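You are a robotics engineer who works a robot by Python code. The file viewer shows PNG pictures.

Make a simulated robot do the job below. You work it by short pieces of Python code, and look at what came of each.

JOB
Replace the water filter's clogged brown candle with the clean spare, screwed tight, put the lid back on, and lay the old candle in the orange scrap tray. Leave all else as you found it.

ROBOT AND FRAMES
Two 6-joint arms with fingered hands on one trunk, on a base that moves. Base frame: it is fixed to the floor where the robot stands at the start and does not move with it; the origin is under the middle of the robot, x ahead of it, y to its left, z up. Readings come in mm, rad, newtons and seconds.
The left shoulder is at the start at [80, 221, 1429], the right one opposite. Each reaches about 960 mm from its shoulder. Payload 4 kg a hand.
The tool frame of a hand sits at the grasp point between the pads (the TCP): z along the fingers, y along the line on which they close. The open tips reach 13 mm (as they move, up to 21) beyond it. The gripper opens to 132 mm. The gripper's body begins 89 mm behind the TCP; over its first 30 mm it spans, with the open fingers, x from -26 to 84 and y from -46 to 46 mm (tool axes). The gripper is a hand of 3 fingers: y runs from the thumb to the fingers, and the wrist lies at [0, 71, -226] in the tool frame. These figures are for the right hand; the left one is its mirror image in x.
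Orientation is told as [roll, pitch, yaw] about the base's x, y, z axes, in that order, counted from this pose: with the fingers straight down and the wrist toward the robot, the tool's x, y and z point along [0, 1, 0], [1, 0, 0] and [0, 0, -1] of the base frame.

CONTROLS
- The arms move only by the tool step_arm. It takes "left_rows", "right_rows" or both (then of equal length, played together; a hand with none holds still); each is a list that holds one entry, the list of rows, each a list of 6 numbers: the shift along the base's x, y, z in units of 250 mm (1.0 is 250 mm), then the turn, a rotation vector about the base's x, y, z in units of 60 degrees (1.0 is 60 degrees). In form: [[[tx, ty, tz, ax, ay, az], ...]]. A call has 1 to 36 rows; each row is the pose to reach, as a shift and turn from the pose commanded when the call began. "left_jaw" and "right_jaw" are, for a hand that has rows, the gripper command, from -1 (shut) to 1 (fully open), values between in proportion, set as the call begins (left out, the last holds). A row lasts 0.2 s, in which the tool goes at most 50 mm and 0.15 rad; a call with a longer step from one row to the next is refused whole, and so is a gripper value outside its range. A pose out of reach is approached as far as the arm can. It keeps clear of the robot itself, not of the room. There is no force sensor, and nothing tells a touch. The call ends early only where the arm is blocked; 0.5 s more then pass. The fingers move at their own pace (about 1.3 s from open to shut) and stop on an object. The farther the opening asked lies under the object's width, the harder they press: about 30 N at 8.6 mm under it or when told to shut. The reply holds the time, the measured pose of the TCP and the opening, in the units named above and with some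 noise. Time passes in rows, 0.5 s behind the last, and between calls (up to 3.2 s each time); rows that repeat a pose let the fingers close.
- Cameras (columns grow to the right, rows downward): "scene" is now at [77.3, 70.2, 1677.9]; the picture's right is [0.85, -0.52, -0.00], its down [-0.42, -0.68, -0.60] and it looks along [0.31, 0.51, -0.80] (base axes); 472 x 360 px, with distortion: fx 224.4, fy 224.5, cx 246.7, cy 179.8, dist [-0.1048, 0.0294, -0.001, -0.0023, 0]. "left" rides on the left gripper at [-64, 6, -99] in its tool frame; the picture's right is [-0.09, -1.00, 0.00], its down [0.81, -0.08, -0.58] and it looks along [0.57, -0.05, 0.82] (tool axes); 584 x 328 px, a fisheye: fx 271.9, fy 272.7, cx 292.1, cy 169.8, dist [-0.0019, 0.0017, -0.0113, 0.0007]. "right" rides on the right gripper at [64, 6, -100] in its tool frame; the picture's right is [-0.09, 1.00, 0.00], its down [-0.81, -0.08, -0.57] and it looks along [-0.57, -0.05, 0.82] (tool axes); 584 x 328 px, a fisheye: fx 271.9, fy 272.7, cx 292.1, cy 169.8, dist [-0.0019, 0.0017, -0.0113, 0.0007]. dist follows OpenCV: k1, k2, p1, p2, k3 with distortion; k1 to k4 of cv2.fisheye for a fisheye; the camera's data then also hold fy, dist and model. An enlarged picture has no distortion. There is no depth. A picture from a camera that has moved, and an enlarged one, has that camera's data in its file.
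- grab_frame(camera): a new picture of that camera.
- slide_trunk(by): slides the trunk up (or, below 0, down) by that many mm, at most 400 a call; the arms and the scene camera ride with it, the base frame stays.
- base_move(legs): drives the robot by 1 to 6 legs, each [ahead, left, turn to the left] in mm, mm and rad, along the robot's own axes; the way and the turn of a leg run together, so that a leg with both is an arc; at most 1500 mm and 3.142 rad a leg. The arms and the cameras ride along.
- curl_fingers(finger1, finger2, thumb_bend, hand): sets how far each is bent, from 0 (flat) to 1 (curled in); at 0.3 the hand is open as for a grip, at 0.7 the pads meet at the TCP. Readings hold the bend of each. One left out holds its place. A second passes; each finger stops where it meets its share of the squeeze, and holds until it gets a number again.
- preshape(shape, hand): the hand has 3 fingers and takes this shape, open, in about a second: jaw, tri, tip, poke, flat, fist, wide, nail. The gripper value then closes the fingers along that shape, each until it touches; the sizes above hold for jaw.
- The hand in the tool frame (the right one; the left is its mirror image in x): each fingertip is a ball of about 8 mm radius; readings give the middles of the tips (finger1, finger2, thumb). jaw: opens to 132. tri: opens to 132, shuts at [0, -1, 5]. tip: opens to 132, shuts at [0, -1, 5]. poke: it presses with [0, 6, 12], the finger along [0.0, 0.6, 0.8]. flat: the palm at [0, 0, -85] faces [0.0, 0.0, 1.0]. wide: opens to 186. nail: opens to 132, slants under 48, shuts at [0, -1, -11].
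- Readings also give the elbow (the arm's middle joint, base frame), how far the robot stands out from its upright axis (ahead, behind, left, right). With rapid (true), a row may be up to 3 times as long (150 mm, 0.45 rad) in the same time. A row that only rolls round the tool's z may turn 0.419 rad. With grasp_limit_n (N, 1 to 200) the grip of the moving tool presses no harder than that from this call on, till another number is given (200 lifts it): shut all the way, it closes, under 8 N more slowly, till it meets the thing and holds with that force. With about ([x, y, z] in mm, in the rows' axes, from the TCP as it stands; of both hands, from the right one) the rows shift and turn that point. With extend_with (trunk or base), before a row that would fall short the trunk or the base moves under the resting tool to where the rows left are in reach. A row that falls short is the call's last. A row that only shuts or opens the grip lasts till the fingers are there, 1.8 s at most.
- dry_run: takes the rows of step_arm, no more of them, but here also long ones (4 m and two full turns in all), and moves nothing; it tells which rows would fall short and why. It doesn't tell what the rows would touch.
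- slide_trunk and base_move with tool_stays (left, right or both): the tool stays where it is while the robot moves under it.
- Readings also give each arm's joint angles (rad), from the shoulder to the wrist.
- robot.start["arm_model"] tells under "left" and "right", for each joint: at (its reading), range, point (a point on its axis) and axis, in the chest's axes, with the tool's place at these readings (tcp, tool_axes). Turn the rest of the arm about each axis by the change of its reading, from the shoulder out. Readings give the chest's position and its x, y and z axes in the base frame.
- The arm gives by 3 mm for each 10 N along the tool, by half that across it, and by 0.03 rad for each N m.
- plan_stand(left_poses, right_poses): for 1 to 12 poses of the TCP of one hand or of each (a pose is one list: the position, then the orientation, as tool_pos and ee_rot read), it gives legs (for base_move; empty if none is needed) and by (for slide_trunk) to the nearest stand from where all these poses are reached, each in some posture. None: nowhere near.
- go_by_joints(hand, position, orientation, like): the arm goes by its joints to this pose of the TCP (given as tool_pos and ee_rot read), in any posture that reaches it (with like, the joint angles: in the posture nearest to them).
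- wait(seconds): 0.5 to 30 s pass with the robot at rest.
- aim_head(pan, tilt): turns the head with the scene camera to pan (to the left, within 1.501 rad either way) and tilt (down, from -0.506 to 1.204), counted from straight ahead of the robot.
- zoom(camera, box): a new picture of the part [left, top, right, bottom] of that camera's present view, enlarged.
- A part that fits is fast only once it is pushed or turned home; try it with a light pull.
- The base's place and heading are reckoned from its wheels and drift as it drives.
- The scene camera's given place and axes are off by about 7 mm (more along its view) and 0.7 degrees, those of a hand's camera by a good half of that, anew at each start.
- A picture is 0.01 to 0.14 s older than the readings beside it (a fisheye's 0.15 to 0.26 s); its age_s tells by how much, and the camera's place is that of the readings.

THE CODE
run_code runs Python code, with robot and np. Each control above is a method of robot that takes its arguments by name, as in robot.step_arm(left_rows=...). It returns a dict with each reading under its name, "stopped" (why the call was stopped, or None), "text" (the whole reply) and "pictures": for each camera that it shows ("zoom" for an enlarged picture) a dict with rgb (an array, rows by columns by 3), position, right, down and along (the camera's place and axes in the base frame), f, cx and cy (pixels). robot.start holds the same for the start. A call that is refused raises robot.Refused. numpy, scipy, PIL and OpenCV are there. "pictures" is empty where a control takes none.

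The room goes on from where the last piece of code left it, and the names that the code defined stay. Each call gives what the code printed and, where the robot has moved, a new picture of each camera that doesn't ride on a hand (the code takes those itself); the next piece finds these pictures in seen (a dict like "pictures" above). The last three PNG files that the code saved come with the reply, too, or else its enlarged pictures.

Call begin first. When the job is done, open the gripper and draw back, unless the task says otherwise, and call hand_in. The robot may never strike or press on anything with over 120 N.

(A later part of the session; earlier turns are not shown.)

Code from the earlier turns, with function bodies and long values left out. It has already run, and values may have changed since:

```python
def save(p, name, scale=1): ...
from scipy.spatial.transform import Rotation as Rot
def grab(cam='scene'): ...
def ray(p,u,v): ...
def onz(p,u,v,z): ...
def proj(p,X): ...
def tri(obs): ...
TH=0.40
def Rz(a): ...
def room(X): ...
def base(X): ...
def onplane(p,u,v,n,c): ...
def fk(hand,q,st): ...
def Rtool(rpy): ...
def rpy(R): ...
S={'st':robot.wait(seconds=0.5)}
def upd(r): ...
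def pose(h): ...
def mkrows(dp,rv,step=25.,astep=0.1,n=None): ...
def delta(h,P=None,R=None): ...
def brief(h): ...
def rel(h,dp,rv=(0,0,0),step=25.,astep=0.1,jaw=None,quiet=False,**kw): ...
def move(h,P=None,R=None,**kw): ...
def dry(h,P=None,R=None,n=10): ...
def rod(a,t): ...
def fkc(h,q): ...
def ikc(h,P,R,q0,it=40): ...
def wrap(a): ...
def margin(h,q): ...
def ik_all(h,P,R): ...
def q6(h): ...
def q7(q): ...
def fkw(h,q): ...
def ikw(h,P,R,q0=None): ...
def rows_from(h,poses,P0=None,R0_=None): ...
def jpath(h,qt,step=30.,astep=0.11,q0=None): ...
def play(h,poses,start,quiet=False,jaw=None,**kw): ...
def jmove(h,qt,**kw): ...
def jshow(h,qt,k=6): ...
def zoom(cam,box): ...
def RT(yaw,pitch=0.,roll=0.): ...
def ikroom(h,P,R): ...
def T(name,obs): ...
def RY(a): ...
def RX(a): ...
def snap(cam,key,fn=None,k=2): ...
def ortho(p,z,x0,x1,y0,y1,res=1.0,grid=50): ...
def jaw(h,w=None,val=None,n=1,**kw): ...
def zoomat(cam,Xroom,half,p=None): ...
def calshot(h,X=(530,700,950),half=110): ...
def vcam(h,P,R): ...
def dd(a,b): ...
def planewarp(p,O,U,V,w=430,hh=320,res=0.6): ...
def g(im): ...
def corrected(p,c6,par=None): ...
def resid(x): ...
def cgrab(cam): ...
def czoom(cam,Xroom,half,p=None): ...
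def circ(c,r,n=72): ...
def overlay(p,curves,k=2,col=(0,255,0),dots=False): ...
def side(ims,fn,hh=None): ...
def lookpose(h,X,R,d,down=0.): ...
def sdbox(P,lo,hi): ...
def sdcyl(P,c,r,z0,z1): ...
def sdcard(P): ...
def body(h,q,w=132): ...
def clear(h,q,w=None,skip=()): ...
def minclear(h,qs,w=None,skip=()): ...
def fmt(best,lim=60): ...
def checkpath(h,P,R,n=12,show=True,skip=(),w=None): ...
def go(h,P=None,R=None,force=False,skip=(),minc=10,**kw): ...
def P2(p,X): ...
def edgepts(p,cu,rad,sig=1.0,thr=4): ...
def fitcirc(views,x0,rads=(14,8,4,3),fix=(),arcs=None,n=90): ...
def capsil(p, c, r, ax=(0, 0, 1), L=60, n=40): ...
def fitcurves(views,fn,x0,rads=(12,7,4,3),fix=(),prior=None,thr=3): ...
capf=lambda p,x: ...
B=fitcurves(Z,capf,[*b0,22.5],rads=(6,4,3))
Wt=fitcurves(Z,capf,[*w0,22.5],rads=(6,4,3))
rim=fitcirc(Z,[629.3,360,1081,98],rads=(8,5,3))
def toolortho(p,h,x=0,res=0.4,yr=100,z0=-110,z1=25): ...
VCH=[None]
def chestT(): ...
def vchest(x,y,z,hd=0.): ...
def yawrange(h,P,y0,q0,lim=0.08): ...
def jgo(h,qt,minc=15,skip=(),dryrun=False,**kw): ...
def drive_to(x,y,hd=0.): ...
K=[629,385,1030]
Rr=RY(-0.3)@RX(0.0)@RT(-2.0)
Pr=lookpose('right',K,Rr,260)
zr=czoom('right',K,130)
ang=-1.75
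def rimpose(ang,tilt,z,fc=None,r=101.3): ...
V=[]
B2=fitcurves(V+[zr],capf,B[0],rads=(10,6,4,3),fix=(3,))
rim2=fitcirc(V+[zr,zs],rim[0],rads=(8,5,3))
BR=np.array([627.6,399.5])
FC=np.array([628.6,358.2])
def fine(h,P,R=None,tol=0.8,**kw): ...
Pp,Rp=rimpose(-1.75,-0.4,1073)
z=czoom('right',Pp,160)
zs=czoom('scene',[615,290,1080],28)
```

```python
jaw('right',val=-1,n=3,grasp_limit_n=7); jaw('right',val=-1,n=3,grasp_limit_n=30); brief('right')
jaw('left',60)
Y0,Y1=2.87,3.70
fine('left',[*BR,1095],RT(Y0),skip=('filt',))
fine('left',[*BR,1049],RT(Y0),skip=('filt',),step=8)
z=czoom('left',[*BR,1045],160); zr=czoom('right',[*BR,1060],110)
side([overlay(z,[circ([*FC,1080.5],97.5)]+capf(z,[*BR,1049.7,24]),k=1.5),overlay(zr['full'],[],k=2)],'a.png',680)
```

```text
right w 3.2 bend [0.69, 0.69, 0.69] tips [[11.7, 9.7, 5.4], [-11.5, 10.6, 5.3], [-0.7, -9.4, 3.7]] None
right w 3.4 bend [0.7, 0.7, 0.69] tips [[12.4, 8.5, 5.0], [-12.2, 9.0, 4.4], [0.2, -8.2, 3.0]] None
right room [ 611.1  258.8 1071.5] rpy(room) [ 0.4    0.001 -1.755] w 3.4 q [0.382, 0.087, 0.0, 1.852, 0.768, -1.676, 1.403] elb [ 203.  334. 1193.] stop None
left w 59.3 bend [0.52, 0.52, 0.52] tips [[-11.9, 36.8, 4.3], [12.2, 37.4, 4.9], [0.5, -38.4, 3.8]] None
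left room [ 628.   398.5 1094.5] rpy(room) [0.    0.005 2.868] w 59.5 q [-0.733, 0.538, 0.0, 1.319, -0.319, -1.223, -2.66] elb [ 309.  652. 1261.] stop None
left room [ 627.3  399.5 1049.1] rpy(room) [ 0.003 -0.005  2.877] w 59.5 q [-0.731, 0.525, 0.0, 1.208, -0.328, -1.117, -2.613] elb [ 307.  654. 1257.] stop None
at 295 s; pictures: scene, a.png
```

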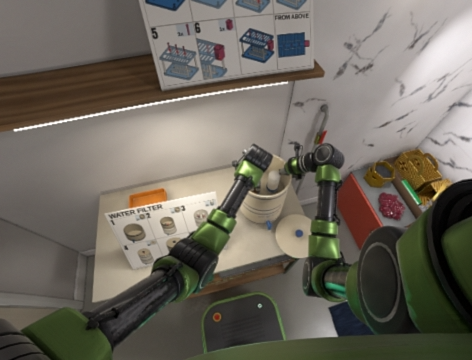

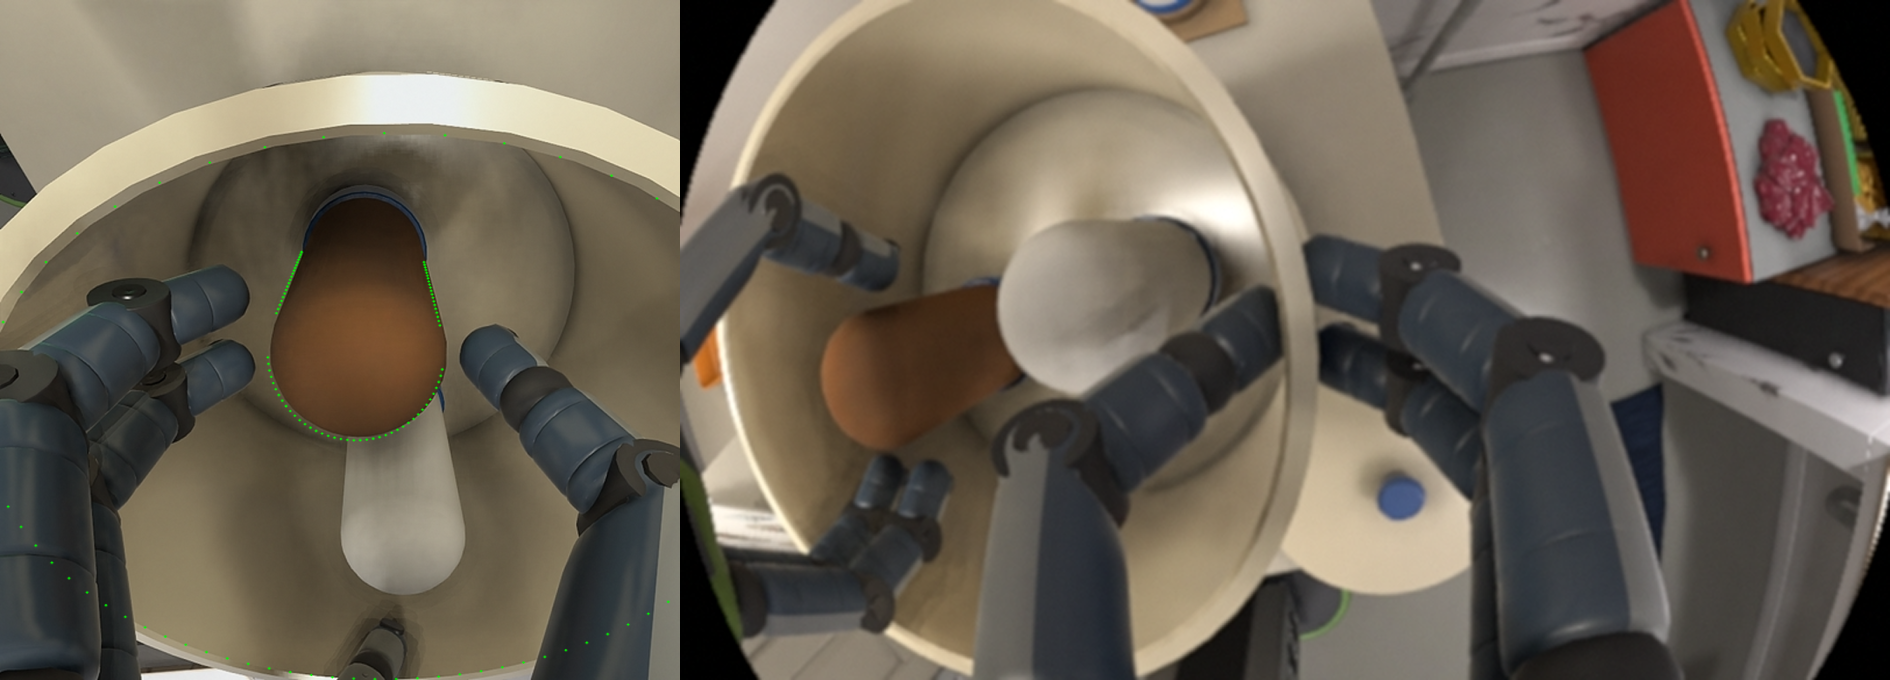

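```python
f=fitcurves([z],capf,[*BR,1049.7,23.85],rads=(8,4,3),fix=(2,3)); print(f)
BR=f[0][:2].copy()
fine('left',[*BR,1048],RT(Y0),skip=('filt',),tol=0.6)
jaw('left',val=-1,n=3,grasp_limit_n=200); brief('left')
ref0=czoom('right',[*BR,1055],70); s0=czoom('scene',[629,360,960],45); l0=czoom('left',[*BR,985],45)
r=rel('left',[0,0,0],[0,0,0.42],astep=0.05); print(r['left_fingertips']); brief('right')
ref1=czoom('right',[*BR,1055],70); s1=czoom('scene',[629,360,960],45); l1=czoom('left',[*BR,985],45)
side([ref0['rgb'],ref1['rgb'],l0['rgb'],l1['rgb']],'a.png'); side([s0['rgb'],s1['rgb']],'b.png',600)
```

```text
(array([ 628.514,  400.105, 1049.7  ,   23.85 ]), 0.27, [80])
left room [ 628.6  400.4 1048. ] rpy(room) [0.    0.004 2.873] w 59.5 q [-0.733, 0.518, 0.0, 1.213, -0.339, -1.105, -2.611] elb [ 302.  652. 1258.] stop None
left w 41.1 bend [0.59, 0.59, 0.57] tips [[-12.1, 25.9, 4.9], [11.7, 26.8, 4.5], [0.5, -29.0, 3.1]] None
left room [ 628.9  401.2 1046.4] rpy(room) [0.    0.002 2.879] w 41.1 q [-0.731, 0.52, 0.0, 1.208, -0.339, -1.107, -2.608] elb [ 302.  651. 1260.] stop None
left room [ 628.1  400.  1046.8] rpy(room) [ 0.003  0.001 -2.989] w 40.8 q [-0.77, 0.578, 0.0, 1.114, -0.571, -1.271, -2.154] elb [ 305.  635. 1271.] stop None
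[[-12.1, 25.9, 4.9], [11.7, 26.8, 4.5], [0.5, -29.0, 3.1]]
right room [ 611.2  258.8 1071.6] rpy(room) [ 0.4    0.001 -1.755] w 3.4 q [0.382, 0.086, 0.0, 1.855, 0.768, -1.676, 1.403] elb [ 200.  333. 1196.] stop None
at 301 s; pictures: scene, a.png, b.png
```

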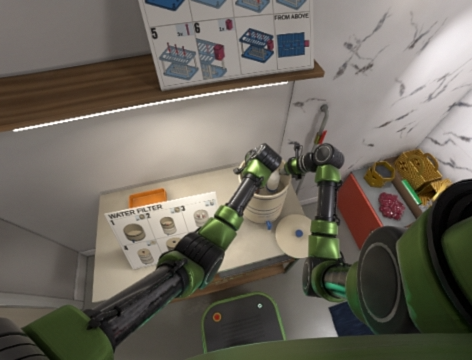

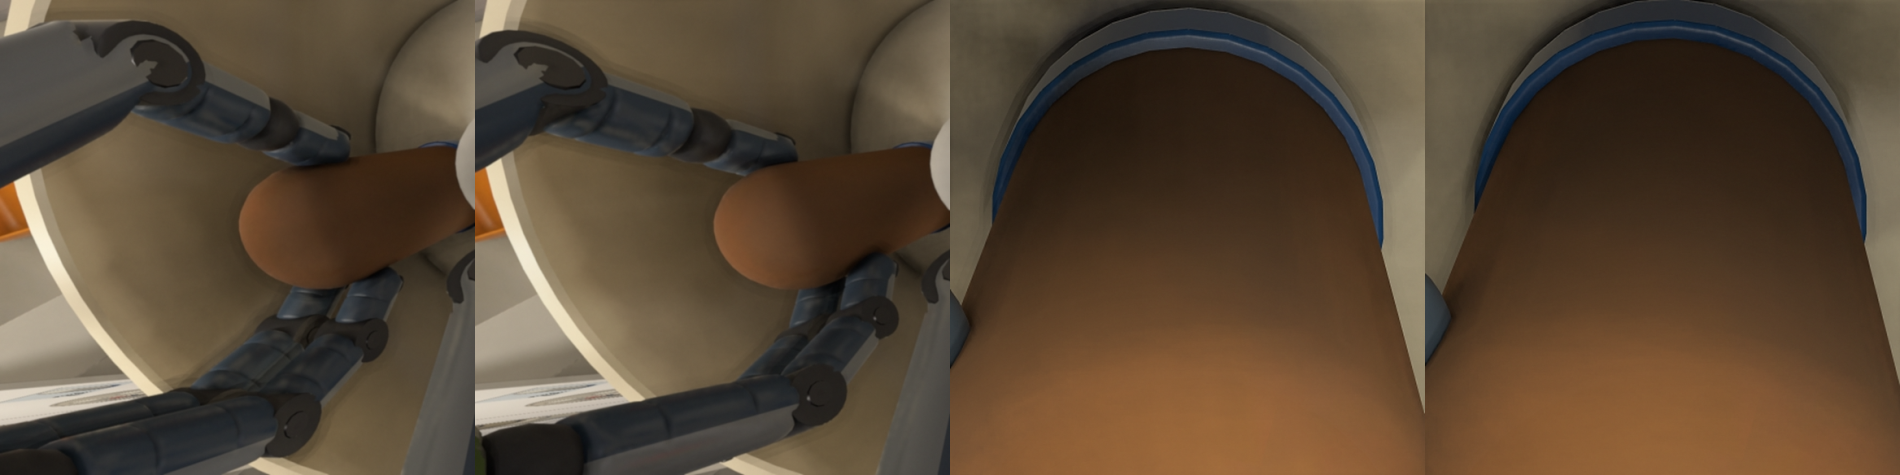

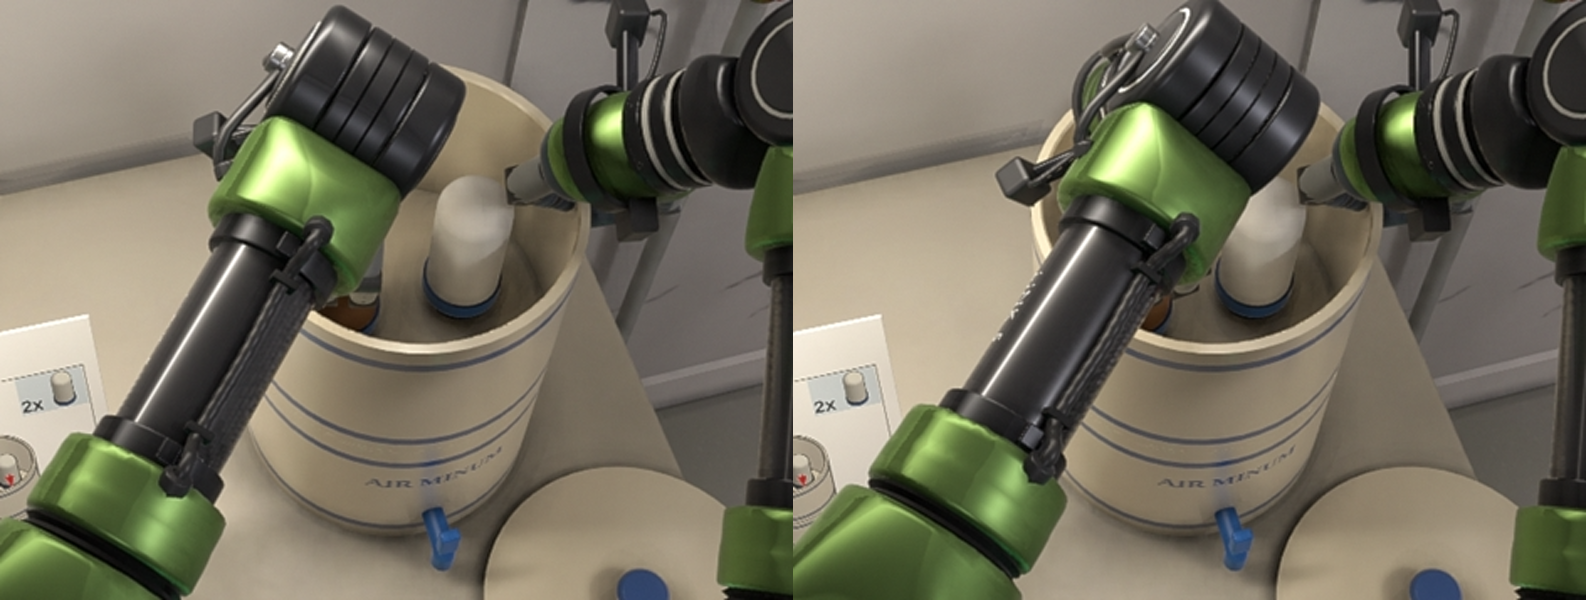

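```python
def yawof(h): return rpy(Rz(-TH)@pose(h)[1])[2]%(2*np.pi)
def qjaw(h,w=None,val=None,n=2,**kw):
    v=val if val is not None else w/66.-1
    return upd(robot.step_arm(**{h+'_rows':[[[0,0,0,0,0,0]]*n],h+'_jaw':float(np.clip(v,-1,1))},**kw))
CZ=[1049.7]
def measure(tag='',fixxy=False):
    zr=czoom('right',[*BR,1055],70); zl=czoom('left',[*BR,1040],130)
    f=fitcurves([zr,zl],lambda p,x:capsil(p,x[:3],x[3],L=35),[*BR,CZ[0],23.85],rads=(10,5,3),fix=(3,))
    CZ[0]=f[0][2]; print(tag,'candle',f[0][:3].round(2),f[1],'tcp',room(pose('left')[0]).round(1),'yaw',round(yawof('left'),3),'w',S['st']['left_width'],S['st']['left_fingertips'])
    return f[0],zr,zl
TURN=[0.42]
r=rel('left',[0,0,0.5],[0,0,Y1-yawof('left')],astep=0.07,quiet=True); TURN[0]=Y1-Y0
def unscrew_stroke(lift=1.0):
    qjaw('left',59); upd(robot.wait(seconds=0.5))
    x,zr,zl=measure('open %.0f deg'%np.degrees(TURN[0]))
    move('left',base([x[0],x[1],x[2]-1.7]),RT(Y0),astep=0.1,quiet=True)
    qjaw('left',val=-1,n=3); y0=yawof('left')
    r=rel('left',[0,0,lift],[0,0,Y1-Y0],astep=0.07,quiet=True)
    TURN[0]+=yawof('left')-y0
    print('   turned',round(yawof('left')-y0,3),r['stopped'],r['left_width'],r['left_fingertips'],room(pose('left')[0]).round(1))
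    return zr,zl
ims=[]
for i in range(3):
    zr,zl=unscrew_stroke(); ims.append(zr['rgb'])
x,zr,zl=measure('held'); brief('right')
side(ims+[overlay(zr,capsil(zr,x[:3],23.85,L=35),k=1)],'a.png')
```

```text
open 48 deg candle [ 627.64  401.02 1048.58] 0.81 tcp [ 628.5  402.9 1048.6] yaw 3.704 w 58.8 [[-11.9, 38.8, 5.2], [12.2, 36.6, 5.0], [-0.6, -38.5, 4.1]]
   turned 0.829 None 40.0 [[-12.1, 25.7, 5.0], [12.2, 25.3, 4.7], [0.0, -29.6, 2.7]] [ 628.1  399.6 1046.9]
open 95 deg candle [ 627.84  400.92 1049.18] 0.48 tcp [ 627.5  399.4 1046.6] yaw 3.697 w 58.9 [[-12.0, 37.1, 5.1], [12.1, 37.4, 4.9], [-0.9, -40.2, 3.9]]
   turned 0.824 None 40.0 [[-11.9, 25.3, 4.6], [12.0, 26.8, 4.7], [0.2, -30.4, 3.2]] [ 626.2  401.8 1048.5]
open 142 deg candle [ 627.54  399.12 1050.73] 0.83 tcp [ 628.5  402.3 1049.4] yaw 3.7 w 58.8 [[-12.0, 38.2, 5.5], [12.6, 36.9, 6.2], [0.5, -39.1, 4.5]]
   turned 0.826 None 40.4 [[-12.2, 27.6, 4.9], [12.3, 26.5, 4.3], [-0.1, -28.4, 3.7]] [ 627.6  398.4 1047.8]
held candle [ 626.7   401.1  1049.96] 0.66 tcp [ 627.6  398.4 1047.8] yaw 3.693 w 40.4 [[-12.2, 27.6, 4.9], [12.3, 26.5, 4.3], [-0.1, -28.4, 3.7]]
right room [ 611.3  258.9 1071.8] rpy(room) [ 0.4    0.001 -1.753] w 3.0 q [0.382, 0.084, 0.0, 1.857, 0.77, -1.677, 1.403] elb [ 200.  336. 1196.] stop None
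at 331 s; pictures: scene, a.png
```

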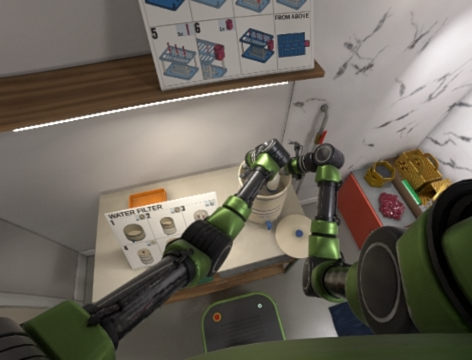

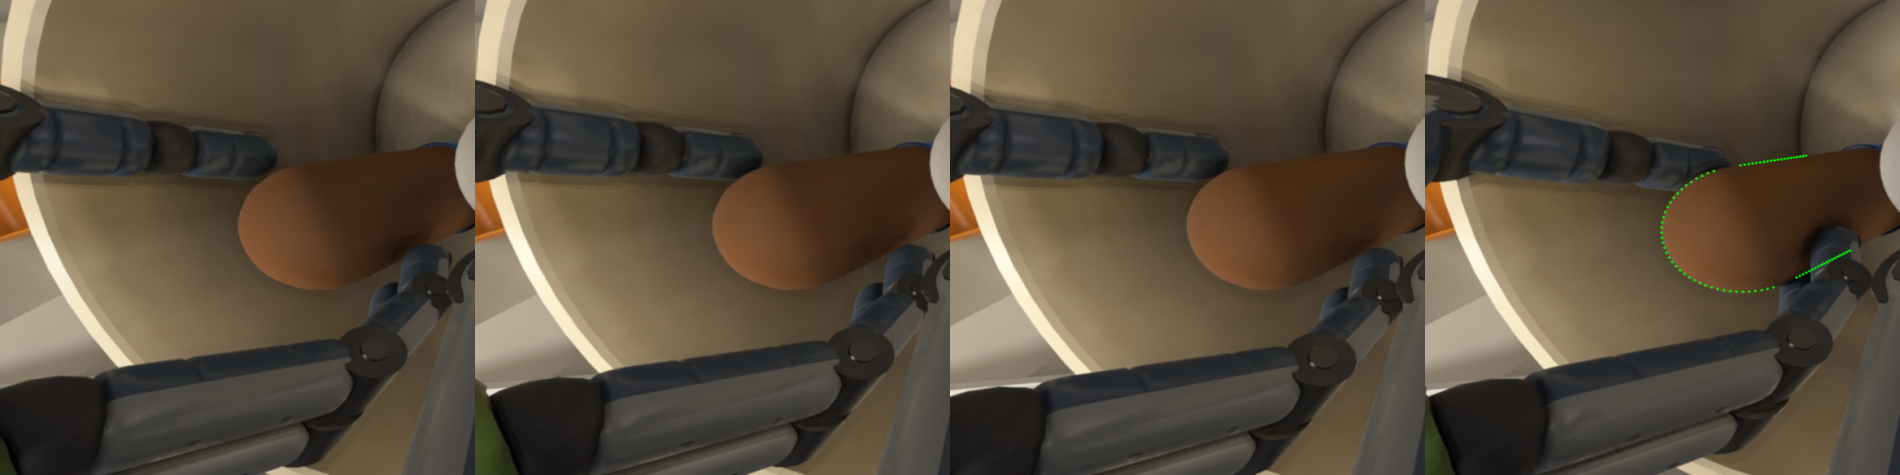

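```python
BR=np.array([627.9,400.3])
def height_r(z):
    # candle-top height with xy held, corrected by the rim seen in the same picture
    f=fitcurves([z],lambda p,x:capsil(p,x[:3],x[3],L=35)[:1],[*BR,1051,23.85],rads=(14,6,3),fix=(1,3))
    def rimarc(p,x):
        a=np.linspace(1.35,2.0,30); return [np.stack([FC[0]+105*np.cos(a),FC[1]+105*np.sin(a),0*a+x[0]],1)]
    g_=fitcurves([z],rimarc,[1081.],rads=(8,4,3))
    return round(float(f[0][2]),2),round(float(g_[0][0]),2),round(float(f[0][2]-0.85*(g_[0][0]-1081)),2)
print('start',height_r(ref0),height_r(ref1),'now',height_r(zr))
HZ=[1051.0]
def unscrew_stroke(lift=1.0):
    qjaw('left',59)
    move('left',base([*BR,HZ[0]-1.7]),RT(Y0),astep=0.1,quiet=True)
    z0=czoom('right',[*BR,1055],70)
    qjaw('left',val=-1,n=3); y0=yawof('left'); p0=room(pose('left')[0])
    r=rel('left',[0,0,lift],[0,0,Y1-Y0],astep=0.07,quiet=True)
    t0=TURN[0]; TURN[0]+=yawof('left')-y0
    z1=czoom('right',[*BR,1055],70)
    print('deg %.0f'%np.degrees(t0),height_r(z0),'-> %.0f'%np.degrees(TURN[0]),height_r(z1),r['stopped'],r['left_width'],r['left_fingertips'],p0.round(1),room(pose('left')[0]).round(1))
    HZ[0]+=0.4
    return z1
ims=[unscrew_stroke(2.0)['rgb'] for i in range(4)]
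side(ims,'a.png')
```

```text
start (1049.04, 1082.01, 1048.18) (1049.25, 1082.05, 1048.36) now (1050.63, 1082.5, 1049.35)
deg 190 (1050.54, 1082.41, 1049.35) -> 237 (1050.71, 1082.39, 1049.52) None 41.0 [[-11.9, 28.0, 5.1], [11.9, 27.6, 5.3], [0.2, -27.9, 3.5]] [ 628.4  398.6 1050.3] [ 628.2  399.5 1051.6]
deg 237 (1050.71, 1082.37, 1049.54) -> 285 (1051.03, 1082.47, 1049.78) None 40.2 [[-12.1, 27.8, 4.7], [12.7, 28.5, 5.1], [-0.4, -27.9, 2.8]] [ 628.5  399.8 1048.2] [ 628.8  400.8 1048.4]
deg 285 (1051.13, 1079.48, 1052.42) -> 333 (1051.24, 1082.4, 1050.05) None 40.4 [[-11.4, 26.4, 5.0], [11.7, 27.1, 5.6], [-0.5, -29.3, 3.8]] [ 626.8  401.1 1050.3] [ 626.2  401.  1050.8]
deg 333 (1051.42, 1079.48, 1052.71) -> 380 (1051.68, 1082.49, 1050.41) None 40.2 [[-11.4, 29.0, 5.4], [12.5, 28.0, 4.6], [0.0, -26.4, 2.8]] [ 629.4  398.8 1050.8] [ 629.6  400.5 1050.3]
at 364 s; pictures: scene, a.png
```

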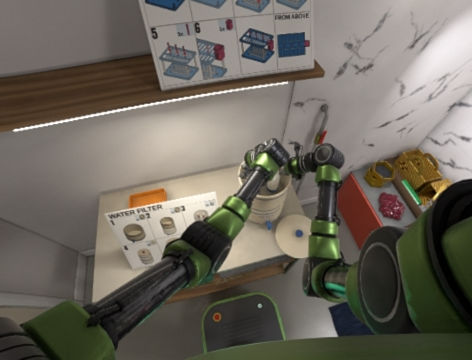

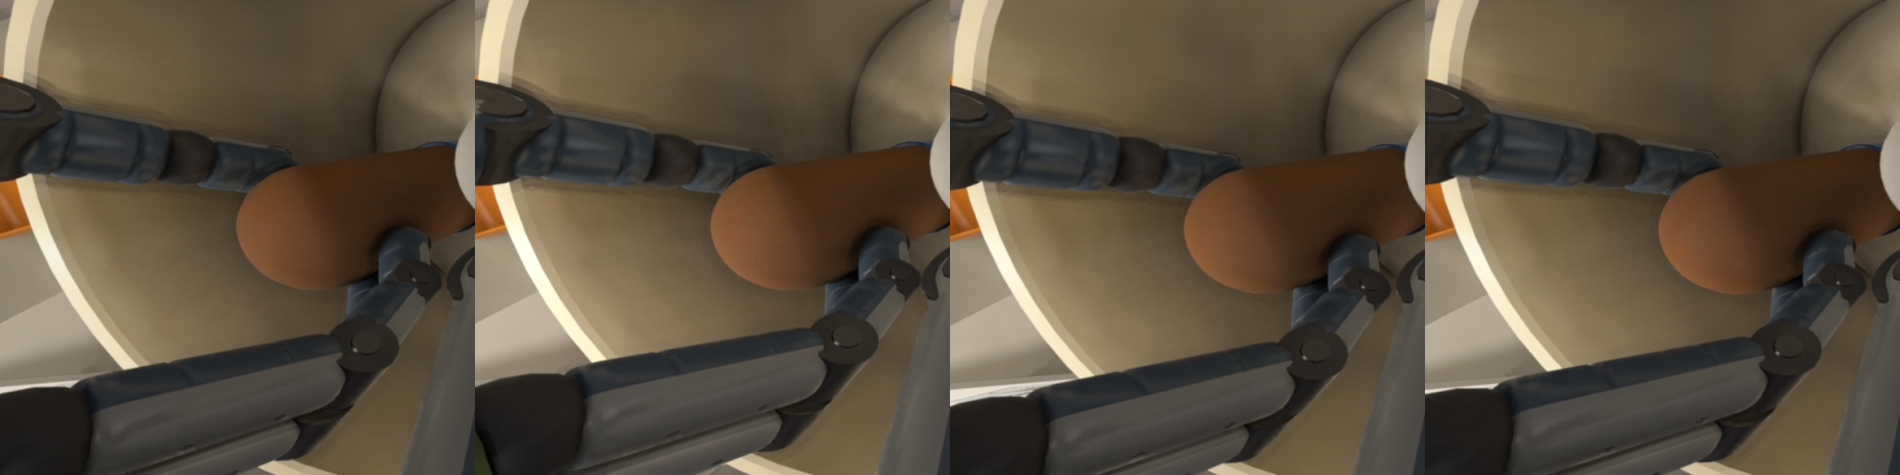

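```python
HZ[0]=1051.7
def unscrew_stroke(lift=1.0):
    qjaw('left',59)
    move('left',base([*BR,HZ[0]-1.7]),RT(Y0),astep=0.1,quiet=True)
    z0=czoom('right',[*BR,1055],70)
    qjaw('left',val=-1,n=3); y0=yawof('left'); p0=room(pose('left')[0])
    r=rel('left',[0,0,lift],[0,0,Y1-Y0],astep=0.07,quiet=True)
    t0=TURN[0]; TURN[0]+=yawof('left')-y0
    z1=czoom('right',[*BR,1055],70); a=height_r(z0); b=height_r(z1)
    print('deg %.0f'%np.degrees(t0),a[:2],'-> %.0f'%np.degrees(TURN[0]),b[:2],r['stopped'],r['left_width'],p0.round(1),room(pose('left')[0]).round(1))
    HZ[0]+=0.27
    return z1,b[0]-a[0]
ims=[]
for i in range(6):
    z1,d=unscrew_stroke(3.0); ims.append(z1['rgb'])
    if d>1.0: break
side(ims[-3:],'a.png')
```

```text
deg 380 (1051.65, 1082.47) -> 428 (1051.98, 1082.47) None 41.0 [ 628.4  400.  1049.6] [ 628.   399.7 1050.5]
deg 428 (1051.83, 1082.41) -> 475 (1052.21, 1082.5) None 39.8 [ 627.9  399.3 1048.5] [ 628.6  402.1 1049.1]
deg 475 (1052.15, 1079.44) -> 522 (1052.41, 1082.49) None 40.0 [ 626.5  398.9 1049. ] [ 628.1  398.3 1050.2]
deg 522 (1052.33, 1082.39) -> 570 (1052.69, 1082.5) None 39.9 [ 628.9  398.8 1050.2] [ 627.9  400.7 1049.9]
deg 570 (1052.78, 1079.52) -> 617 (1052.5, 1082.21) None 40.8 [ 630.2  401.3 1048.5] [ 630.3  400.9 1049.1]
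deg 617 (1052.58, 1082.2) -> 665 (1052.82, 1082.24) None 40.1 [ 628.   404.3 1050.2] [ 625.6  402.5 1050.2]
at 414 s; pictures: scene, a.png
```

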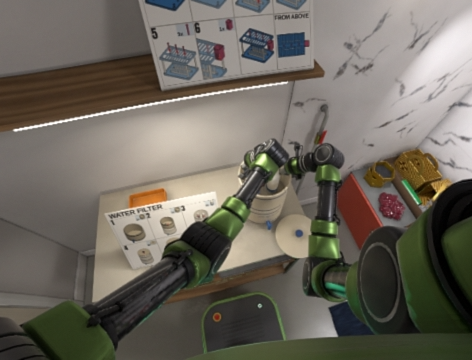

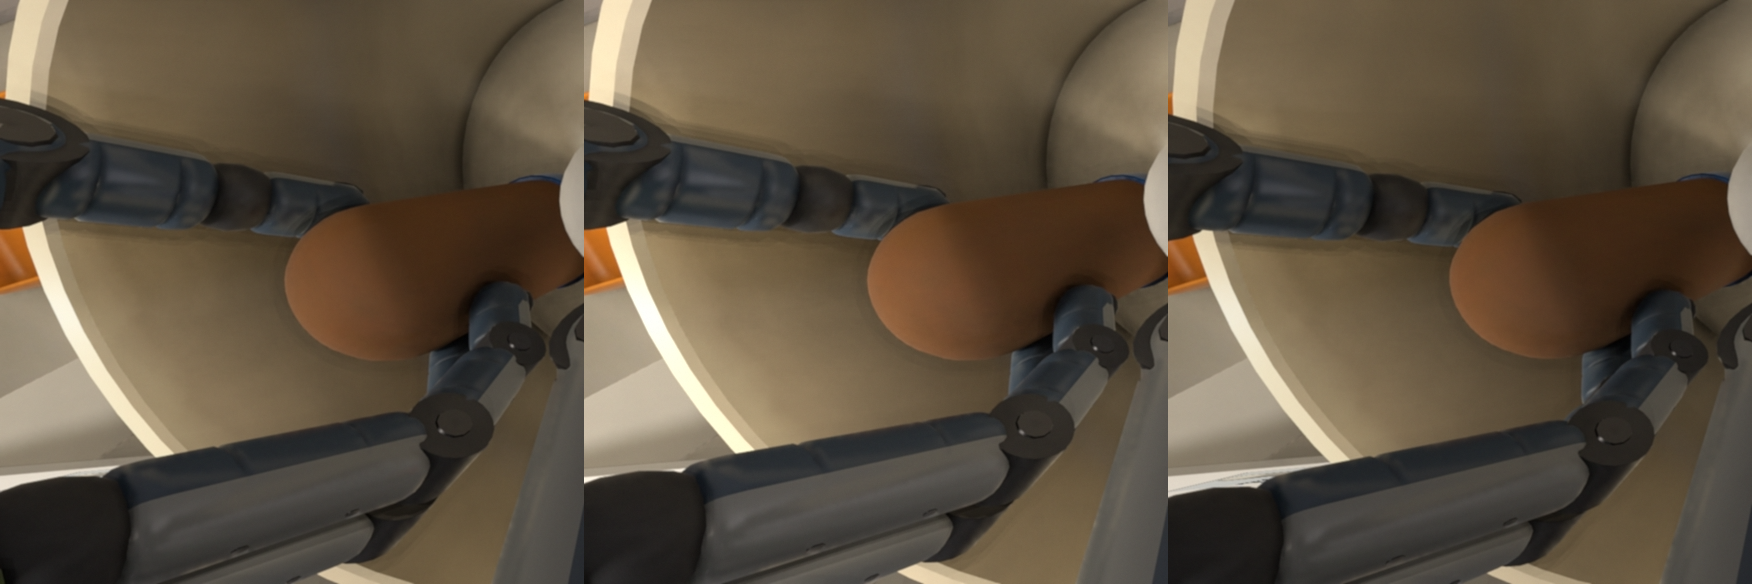

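```python
qjaw('left',59); HZ[0]=1053.3
fine('left',[*BR,HZ[0]-1.7],RT(Y0),skip=('filt',),tol=0.7)
def unscrew_stroke(lift=3.0,first=False):
    if not first:
        qjaw('left',59); rel('left',[0,0,-lift+0.27],[0,0,-(Y1-Y0)],astep=0.1,quiet=True)
    z0=czoom('right',[*BR,1055],70)
    qjaw('left',val=-1,n=3); y0=yawof('left'); p0=room(pose('left')[0])
    r=rel('left',[0,0,lift],[0,0,Y1-Y0],astep=0.07,quiet=True)
    t0=TURN[0]; TURN[0]+=yawof('left')-y0
    z1=czoom('right',[*BR,1055],70); a=height_r(z0); b=height_r(z1)
    print('deg %.0f'%np.degrees(t0),a[:2],'-> %.0f'%np.degrees(TURN[0]),b[:2],r['stopped'],r['left_width'],p0.round(1),room(pose('left')[0]).round(1),round(y0,3))
    HZ[0]+=0.27
    return z1,b[0]-a[0]
ims=[]
for i in range(6):
    z1,d=unscrew_stroke(3.0,first=(i==0)); ims.append(z1['rgb'])
    if d>0.9: break
side(ims[-2:]+[czoom('left',[*BR,1000],100)['rgb']],'a.png')
```

```text
left room [ 628.5  399.6 1051.7] rpy(room) [ 0.    -0.002  2.868] w 58.7 q [-0.731, 0.524, 0.0, 1.215, -0.328, -1.115, -2.625] elb [ 303.  655. 1261.] stop None
deg 665 (1052.88, 1082.24) -> 712 (1053.2, 1082.21) None 40.4 [ 628.9  399.7 1048.7] [ 630.3  401.7 1051. ] 2.865
deg 712 (1053.19, 1082.26) -> 760 (1053.52, 1082.35) None 40.1 [ 628.7  399.6 1051.2] [ 629.3  401.  1051.3] 2.872
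deg 760 (1053.61, 1082.38) -> 808 (1053.85, 1082.36) None 40.2 [ 629.5  401.9 1050.9] [ 628.9  401.5 1051.3] 2.869
deg 808 (1053.96, 1082.46) -> 855 (1054.07, 1082.39) None 39.3 [ 628.7  400.8 1051.6] [ 629.5  401.3 1053.5] 2.872
deg 855 (1054.08, 1082.37) -> 903 (1054.28, 1082.37) None 40.6 [ 629.8  399.7 1051.9] [ 629.4  400.7 1052.5] 2.871
deg 903 (1054.39, 1082.38) -> 950 (1054.41, 1082.25) None 39.7 [ 629.5  401.1 1052. ] [ 627.7  400.6 1053.2] 2.873
at 466 s; pictures: scene, a.png
```

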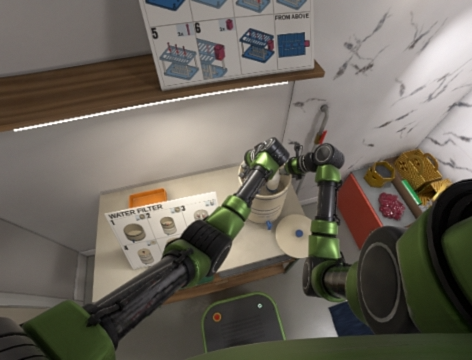

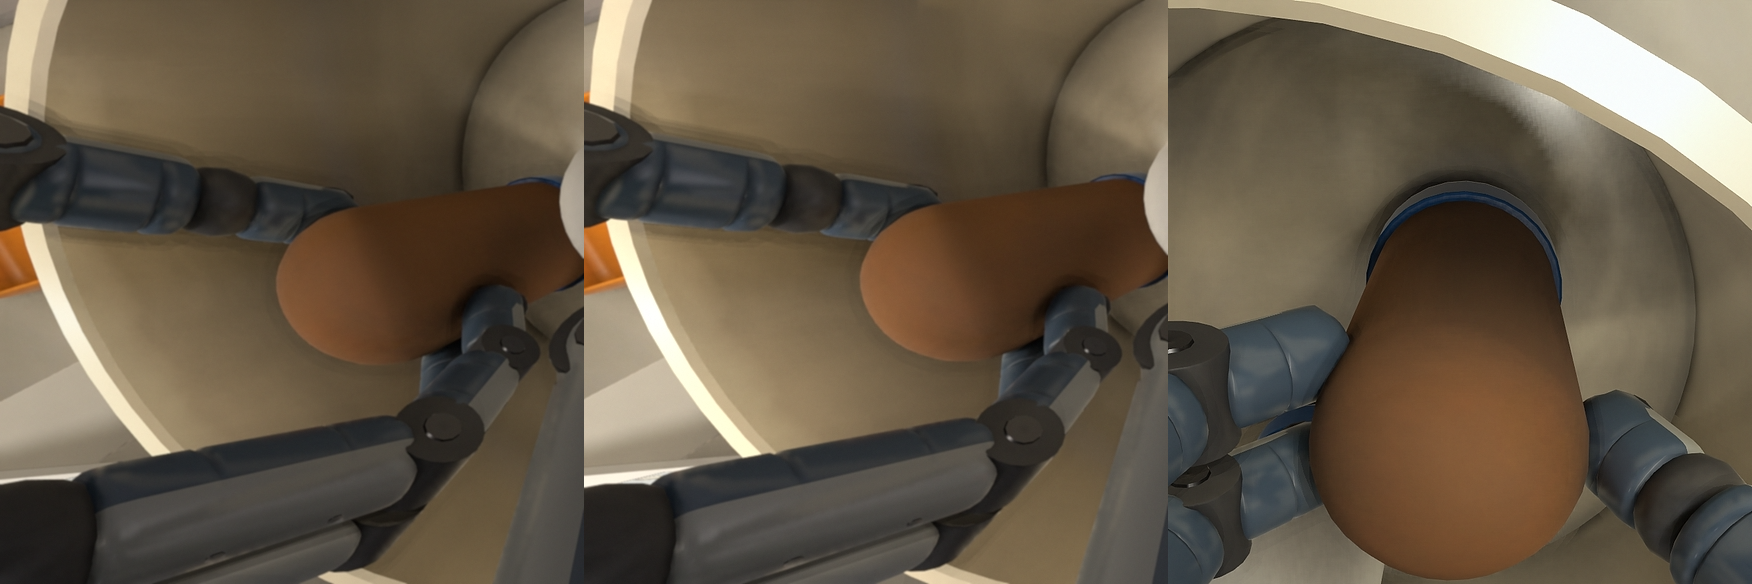

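```python
ims=[]
for i in range(7):
    z1,d=unscrew_stroke(3.0); ims.append(z1['rgb'])
    if d>0.8: break
side(ims[-2:]+[czoom('left',[*BR,1000],100)['rgb']],'a.png')
```

```text
deg 950 (1054.51, 1082.27) -> 997 (1053.2, 1080.57) None 39.9 [ 629.5  401.8 1052.4] [ 629.9  402.1 1052.6] 2.873
deg 997 (1053.21, 1080.48) -> 1045 (1053.48, 1080.48) None 40.5 [ 628.9  400.3 1052.4] [ 629.1  401.6 1053.7] 2.869
deg 1045 (1053.42, 1080.42) -> 1093 (1054.06, 1080.43) None 40.9 [ 629.   402.  1053.6] [ 628.9  400.6 1054.5] 2.866
deg 1093 (1053.41, 1080.41) -> 1141 (1056.97, 1080.45) None 40.3 [ 630.3  400.4 1054.3] [ 630.2  399.  1057.5] 2.868
at 500 s; pictures: scene, a.png
```

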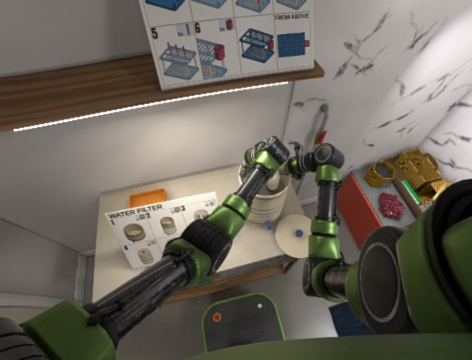

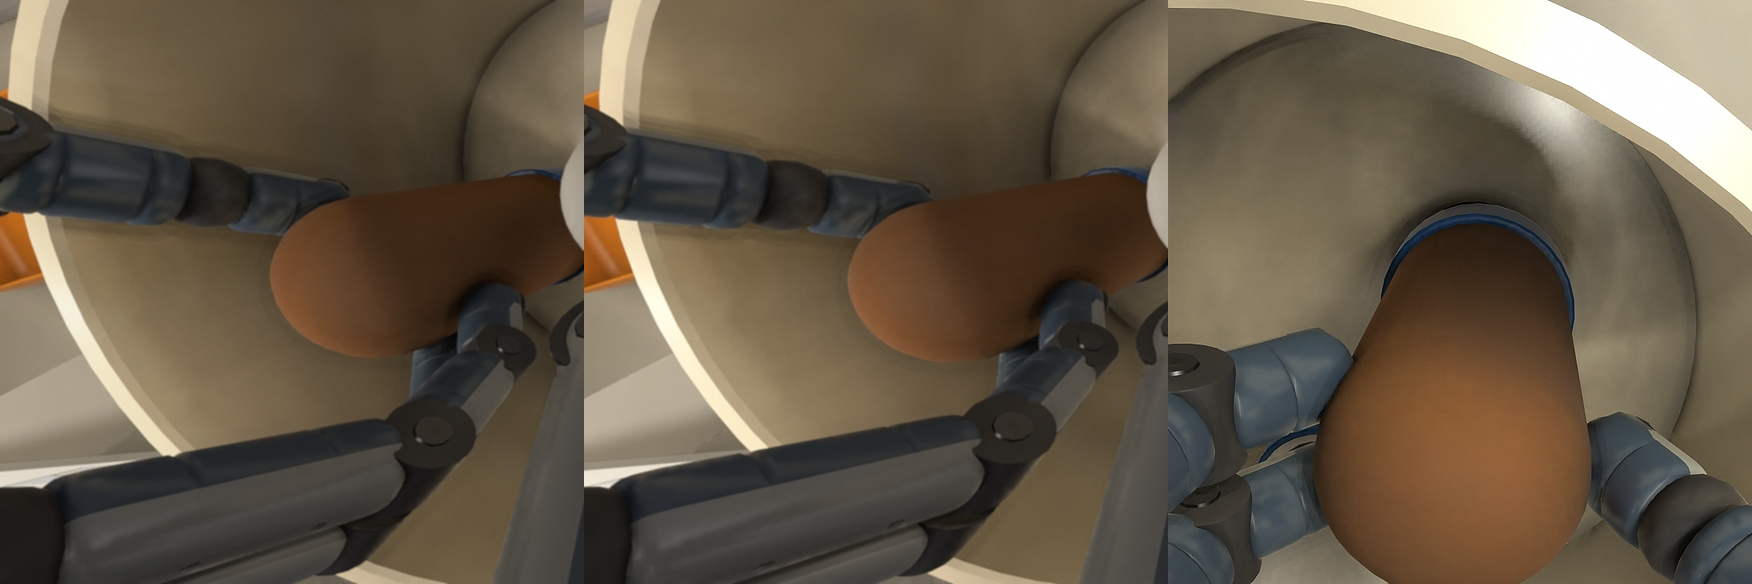

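```python
OUT=room(pose('left')[0]); print('out pose',OUT,S['st']['left_fingertips'])
rel('left',[0,0,8],step=2); z1=czoom('right',[*BR,1055],70); print(height_r(z1)); brief('right')
rel('left',[0,0,30],step=4); print(S['st']['left_fingertips'])
z=czoom('left',[*BR,990],100); zr=cgrab('right')
side([z['rgb'],overlay(zr,[])],'a.png',650)
```

```text
out pose [ 630.218  398.977 1057.5  ] [[-12.3, 27.6, 5.0], [12.2, 29.0, 5.4], [-0.1, -26.7, 2.2]]
left room [ 629.6  400.9 1065.8] rpy(room) [ 0.001 -0.002 -2.581] w 40.3 q [-0.789, 0.682, 0.0, 0.988, -0.681, -1.511, -1.794] elb [ 330.  613. 1296.] stop None
(1063.48, 1080.46, 1063.93)
right room [ 612.   258.3 1073. ] rpy(room) [ 0.4    0.001 -1.755] w 3.0 q [0.382, 0.086, 0.0, 1.855, 0.77, -1.677, 1.405] elb [ 204.  331. 1193.] stop None
left room [ 628.8  400.1 1096.7] rpy(room) [ 0.001 -0.002 -2.581] w 40.4 q [-0.789, 0.682, 0.0, 1.077, -0.679, -1.581, -1.848] elb [ 330.  613. 1296.] stop None
[[-12.3, 27.6, 5.0], [12.2, 29.0, 5.4], [-0.1, -26.7, 2.2]]
at 504 s; pictures: scene, a.png
```

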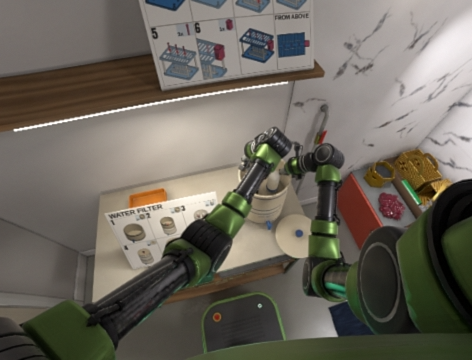

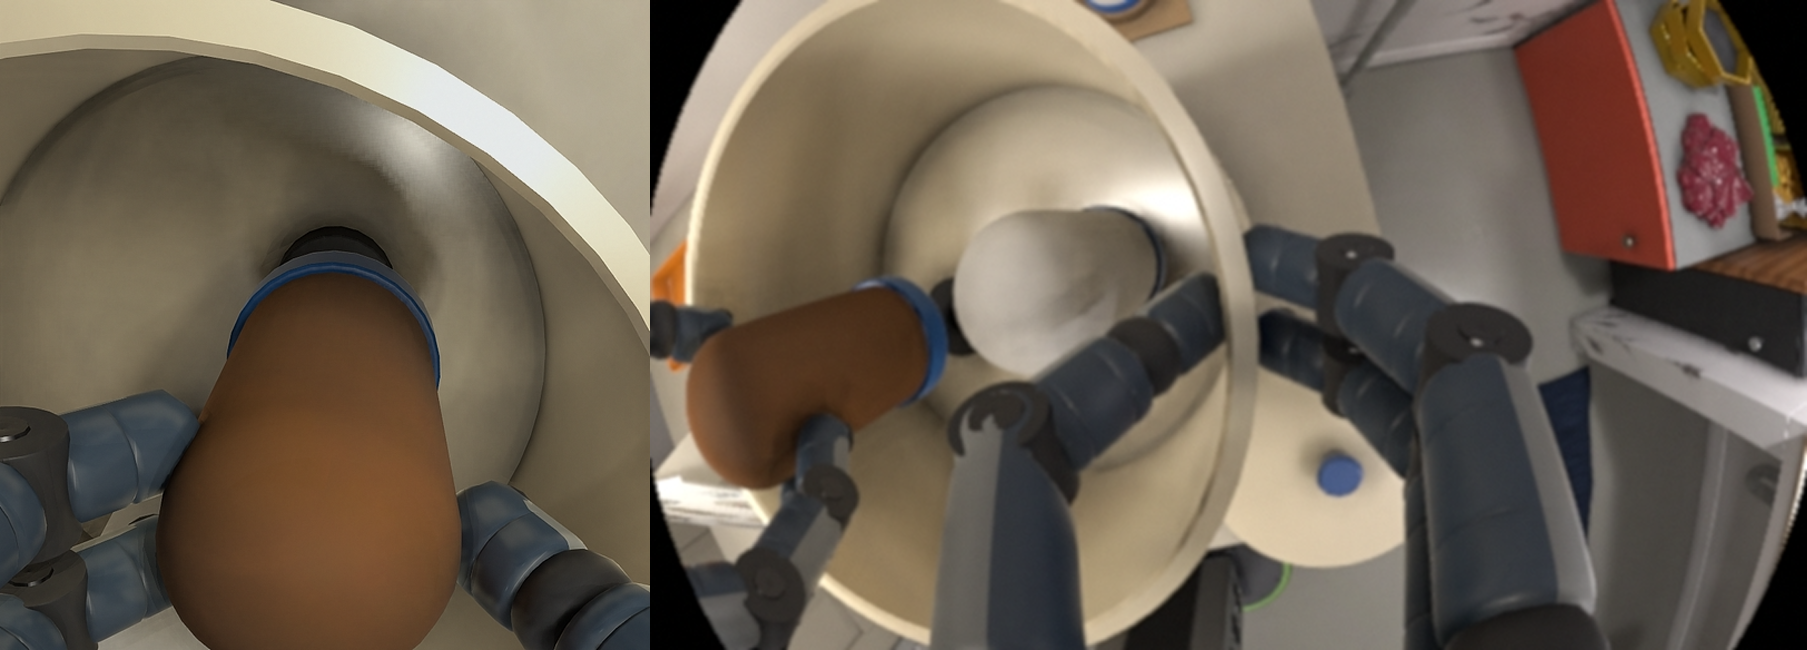

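```python
go('left',[625,399,1150],RT(3.3),skip=('filt',),step=10,astep=0.06)
go('left',[620,399,1215],RT(3.3),step=10)
jaw('right',32); rel('right',[0,0,45],step=10)
go('left',[480,520,1215],RT(3.3),step=15)
K=[628,395,965]
Rr=RY(-0.3)@RX(0.0)@RT(-2.0); jaw('right',110)
V=[]
for P,R in (([660,385,1150],Rr),([650,420,1150],RY(-0.15)@RX(-0.3)@RT(-2.1))):
    go('right',P,R); upd(robot.wait(seconds=0.7)); V.append(czoom('right',K,60))
zs=czoom('scene',[480,520,1150],35)
side([V[0]['rgb'],V[1]['rgb'],zs['rgb']],'a.png')
```

```text
path margin 0.44 q [-0.77  0.63  1.33 -0.54 -1.51 -2.29] clear {'shelf': (52, 'wrist')}
left room [ 626.   399.5 1147.8] rpy(room) [-0.005  0.    -2.98 ] w 40.6 q [-0.778, 0.628, 0.0, 1.326, -0.553, -1.51, -2.285] elb [ 318.  622. 1282.] stop None
  path margin 0.37 q [-0.78  0.68  1.43 -0.55 -1.64 -2.37] clear {'shelf': (27, 'flange'), 'filt': (57, 'tip')}
left room [ 619.4  400.7 1214.1] rpy(room) [ 0.001 -0.007 -2.989] w 40.6 q [-0.782, 0.679, 0.0, 1.443, -0.546, -1.649, -2.372] elb [ 327.  614. 1298.] stop None
right w 30.5 bend [0.6, 0.6, 0.61] tips [[12.5, 24.4, 4.6], [-11.8, 24.1, 4.4], [-0.7, -25.1, 3.1]] None
right room [ 610.1  258.2 1117.7] rpy(room) [ 0.403  0.005 -1.755] w 30.5 q [0.387, 0.12, 0.0, 1.95, 0.785, -1.772, 1.492] elb [ 212.  328. 1201.] stop None
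  path margin 0.1 q [-0.81  0.27  2.13 -0.6  -1.9  -2.51] clear {'shelf': (36, 'flange')}
left room [ 478.5  519.3 1217.6] rpy(room) [ 0.002  0.008 -2.982] w 40.2 q [-0.829, 0.271, 0.0, 2.138, -0.618, -1.908, -2.501] elb [ 231.  702. 1214.] stop None
right w 108.9 bend [0.37, 0.37, 0.37] tips [[12.3, 63.0, 4.9], [-12.3, 63.1, 5.3], [-0.2, -64.1, 3.9]] None
  path margin 0.26 q [ 0.08  0.22  1.91  0.67 -1.56  2.01] clear {'shelf': (54, 'wrist'), 'filt': (26, 'tip')}
right room [ 660.4  386.7 1150.1] rpy(room) [ 0.27   0.125 -1.981] w 109.1 q [0.082, 0.222, 0.0, 1.915, 0.679, -1.562, 2.005] elb [ 256.  348. 1207.] stop None
  path margin 0.38 q [-0.17  0.29  1.87  0.23 -1.63  2.26] clear {'shelf': (31, 'wrist'), 'filt': (44, 'tip')}
right room [ 651.6  419.5 1150.7] rpy(room) [ 0.291 -0.176 -2.152] w 109.1 q [-0.164, 0.284, 0.0, 1.885, 0.229, -1.627, 2.255] elb [ 278.  383. 1215.] stop None
at 521 s; pictures: scene, a.png
```

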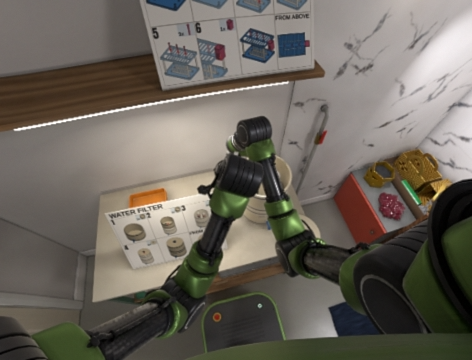

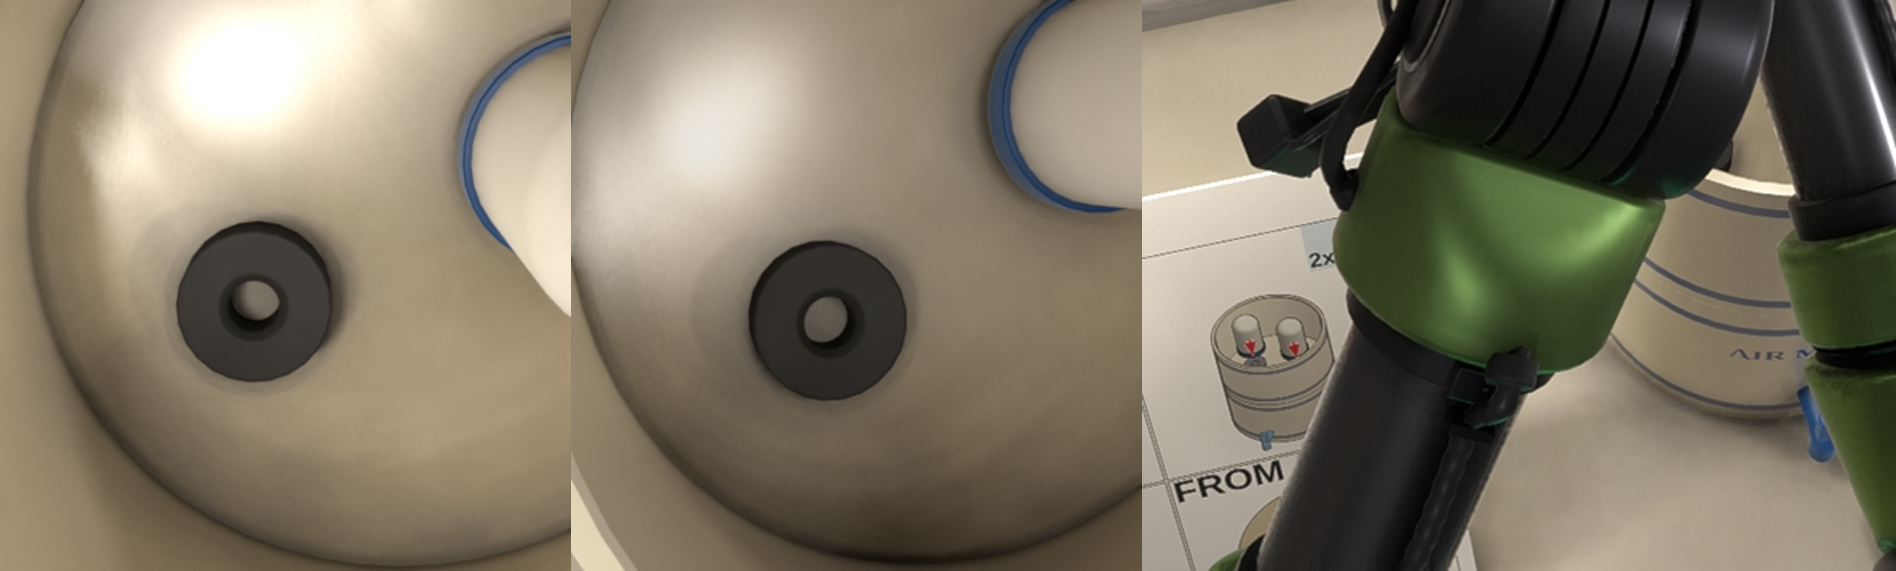

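```python
k=571/584
T('socket',[(V[0],253,306,k),(V[1],829-571,323,k)])
print(fitcirc(V,[628,400,968,22],rads=(10,5,3)))
HELD={'left':[(np.array([0,0,z_]),28) for z_ in (0,25,50,75,90)],'right':[]}
_body=body
def body(h,q,w=132):
    Pp,rr,nn=_body(h,q,w)
    if HELD[h]:
        P,A,_=fkw(h,q); Pp=np.vstack([Pp]+[room(P+A@v) for v,r in HELD[h]]); rr=np.r_[rr,[r for v,r in HELD[h]]]; nn=nn+['held']*len(HELD[h])
    return Pp,rr,nn
_clear=clear
def clear(h,q,w=None,skip=()):
    out=_clear(h,q,w,skip)
    if 'arm' not in skip and VCH[0] is None:
        o='left' if h=='right' else 'right'
        Pp,rr,nn=body(h,q,S['st'][h+'_width'] if w is None else w); P2_,r2,n2=body(o,q6(o),S['st'][o+'_width'])
        D=np.linalg.norm(Pp[:,None]-P2_[None],axis=2)-rr[:,None]-r2[None]; i,j=np.unravel_index(np.argmin(D),D.shape); out['arm']=(D[i,j],nn[i]+'/'+n2[j])
    return out
print(fmt(clear('right',q6('right')),100))
go('right',[600,300,1170],RY(-0.3)@RT(-2.1))
go('left',[470,620,1215],RT(3.4))
Rr=RX(0.9)@RT(-2.5); print(ikroom('right',[470,380,1150],Rr))
go('right',[470,380,1160],Rr); upd(robot.wait(seconds=0.7))
z=czoom('right',[470,620,1170],75); 
side([z['rgb'],overlay(z['full'],[])],'a.png',650)
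```

```text
socket [627.  402.1 953.3] [0.3, 0.3]
(array([627.152, 401.235, 952.165,  21.635]), 0.64, [88, 69])
{'shelf': (34, 'wrist'), 'filt': (49, 'tip'), 'arm': (14, 'fore/body')}
  path margin 0.32 q [ 0.31  0.13  2.09  0.77 -1.69  2.  ] clear {'shelf': (36, 'wrist'), 'filt': (49, 'tip'), 'arm': (25, 'fore/body')}
right room [ 596.6  296.7 1171.7] rpy(room) [ 0.257  0.146 -2.078] w 109.1 q [0.318, 0.131, 0.0, 2.105, 0.78, -1.71, 2.005] elb [ 220.  335. 1199.] stop None
  path margin 0.08 q [-0.63  0.12  2.34 -0.57 -1.93 -2.59] clear {}
left room [ 472.4  621.5 1216. ] rpy(room) [ 0.006 -0.004 -2.888] w 40.2 q [-0.635, 0.124, 0.0, 2.347, -0.562, -1.93, -2.588] elb [ 208.  751. 1201.] stop None
[(array([ 0.568, -0.113,  2.001,  1.409, -1.653,  2.57 ]), 0.35), (array([ 0.568, -0.113,  2.001, -1.732,  1.652, -0.571]), 0.35)]
  path margin 0.28 q [ 0.57 -0.11  2.02  1.41 -1.66  2.6 ] clear {'filt': (55, 'tip')}
right room [ 471.   382.2 1158. ] rpy(room) [-0.786  0.485 -2.71 ] w 109.1 q [0.569, -0.113, 0.0, 2.03, 1.41, -1.655, 2.595] elb [ 133.  363. 1192.] stop None
at 527 s; pictures: scene, a.png
```

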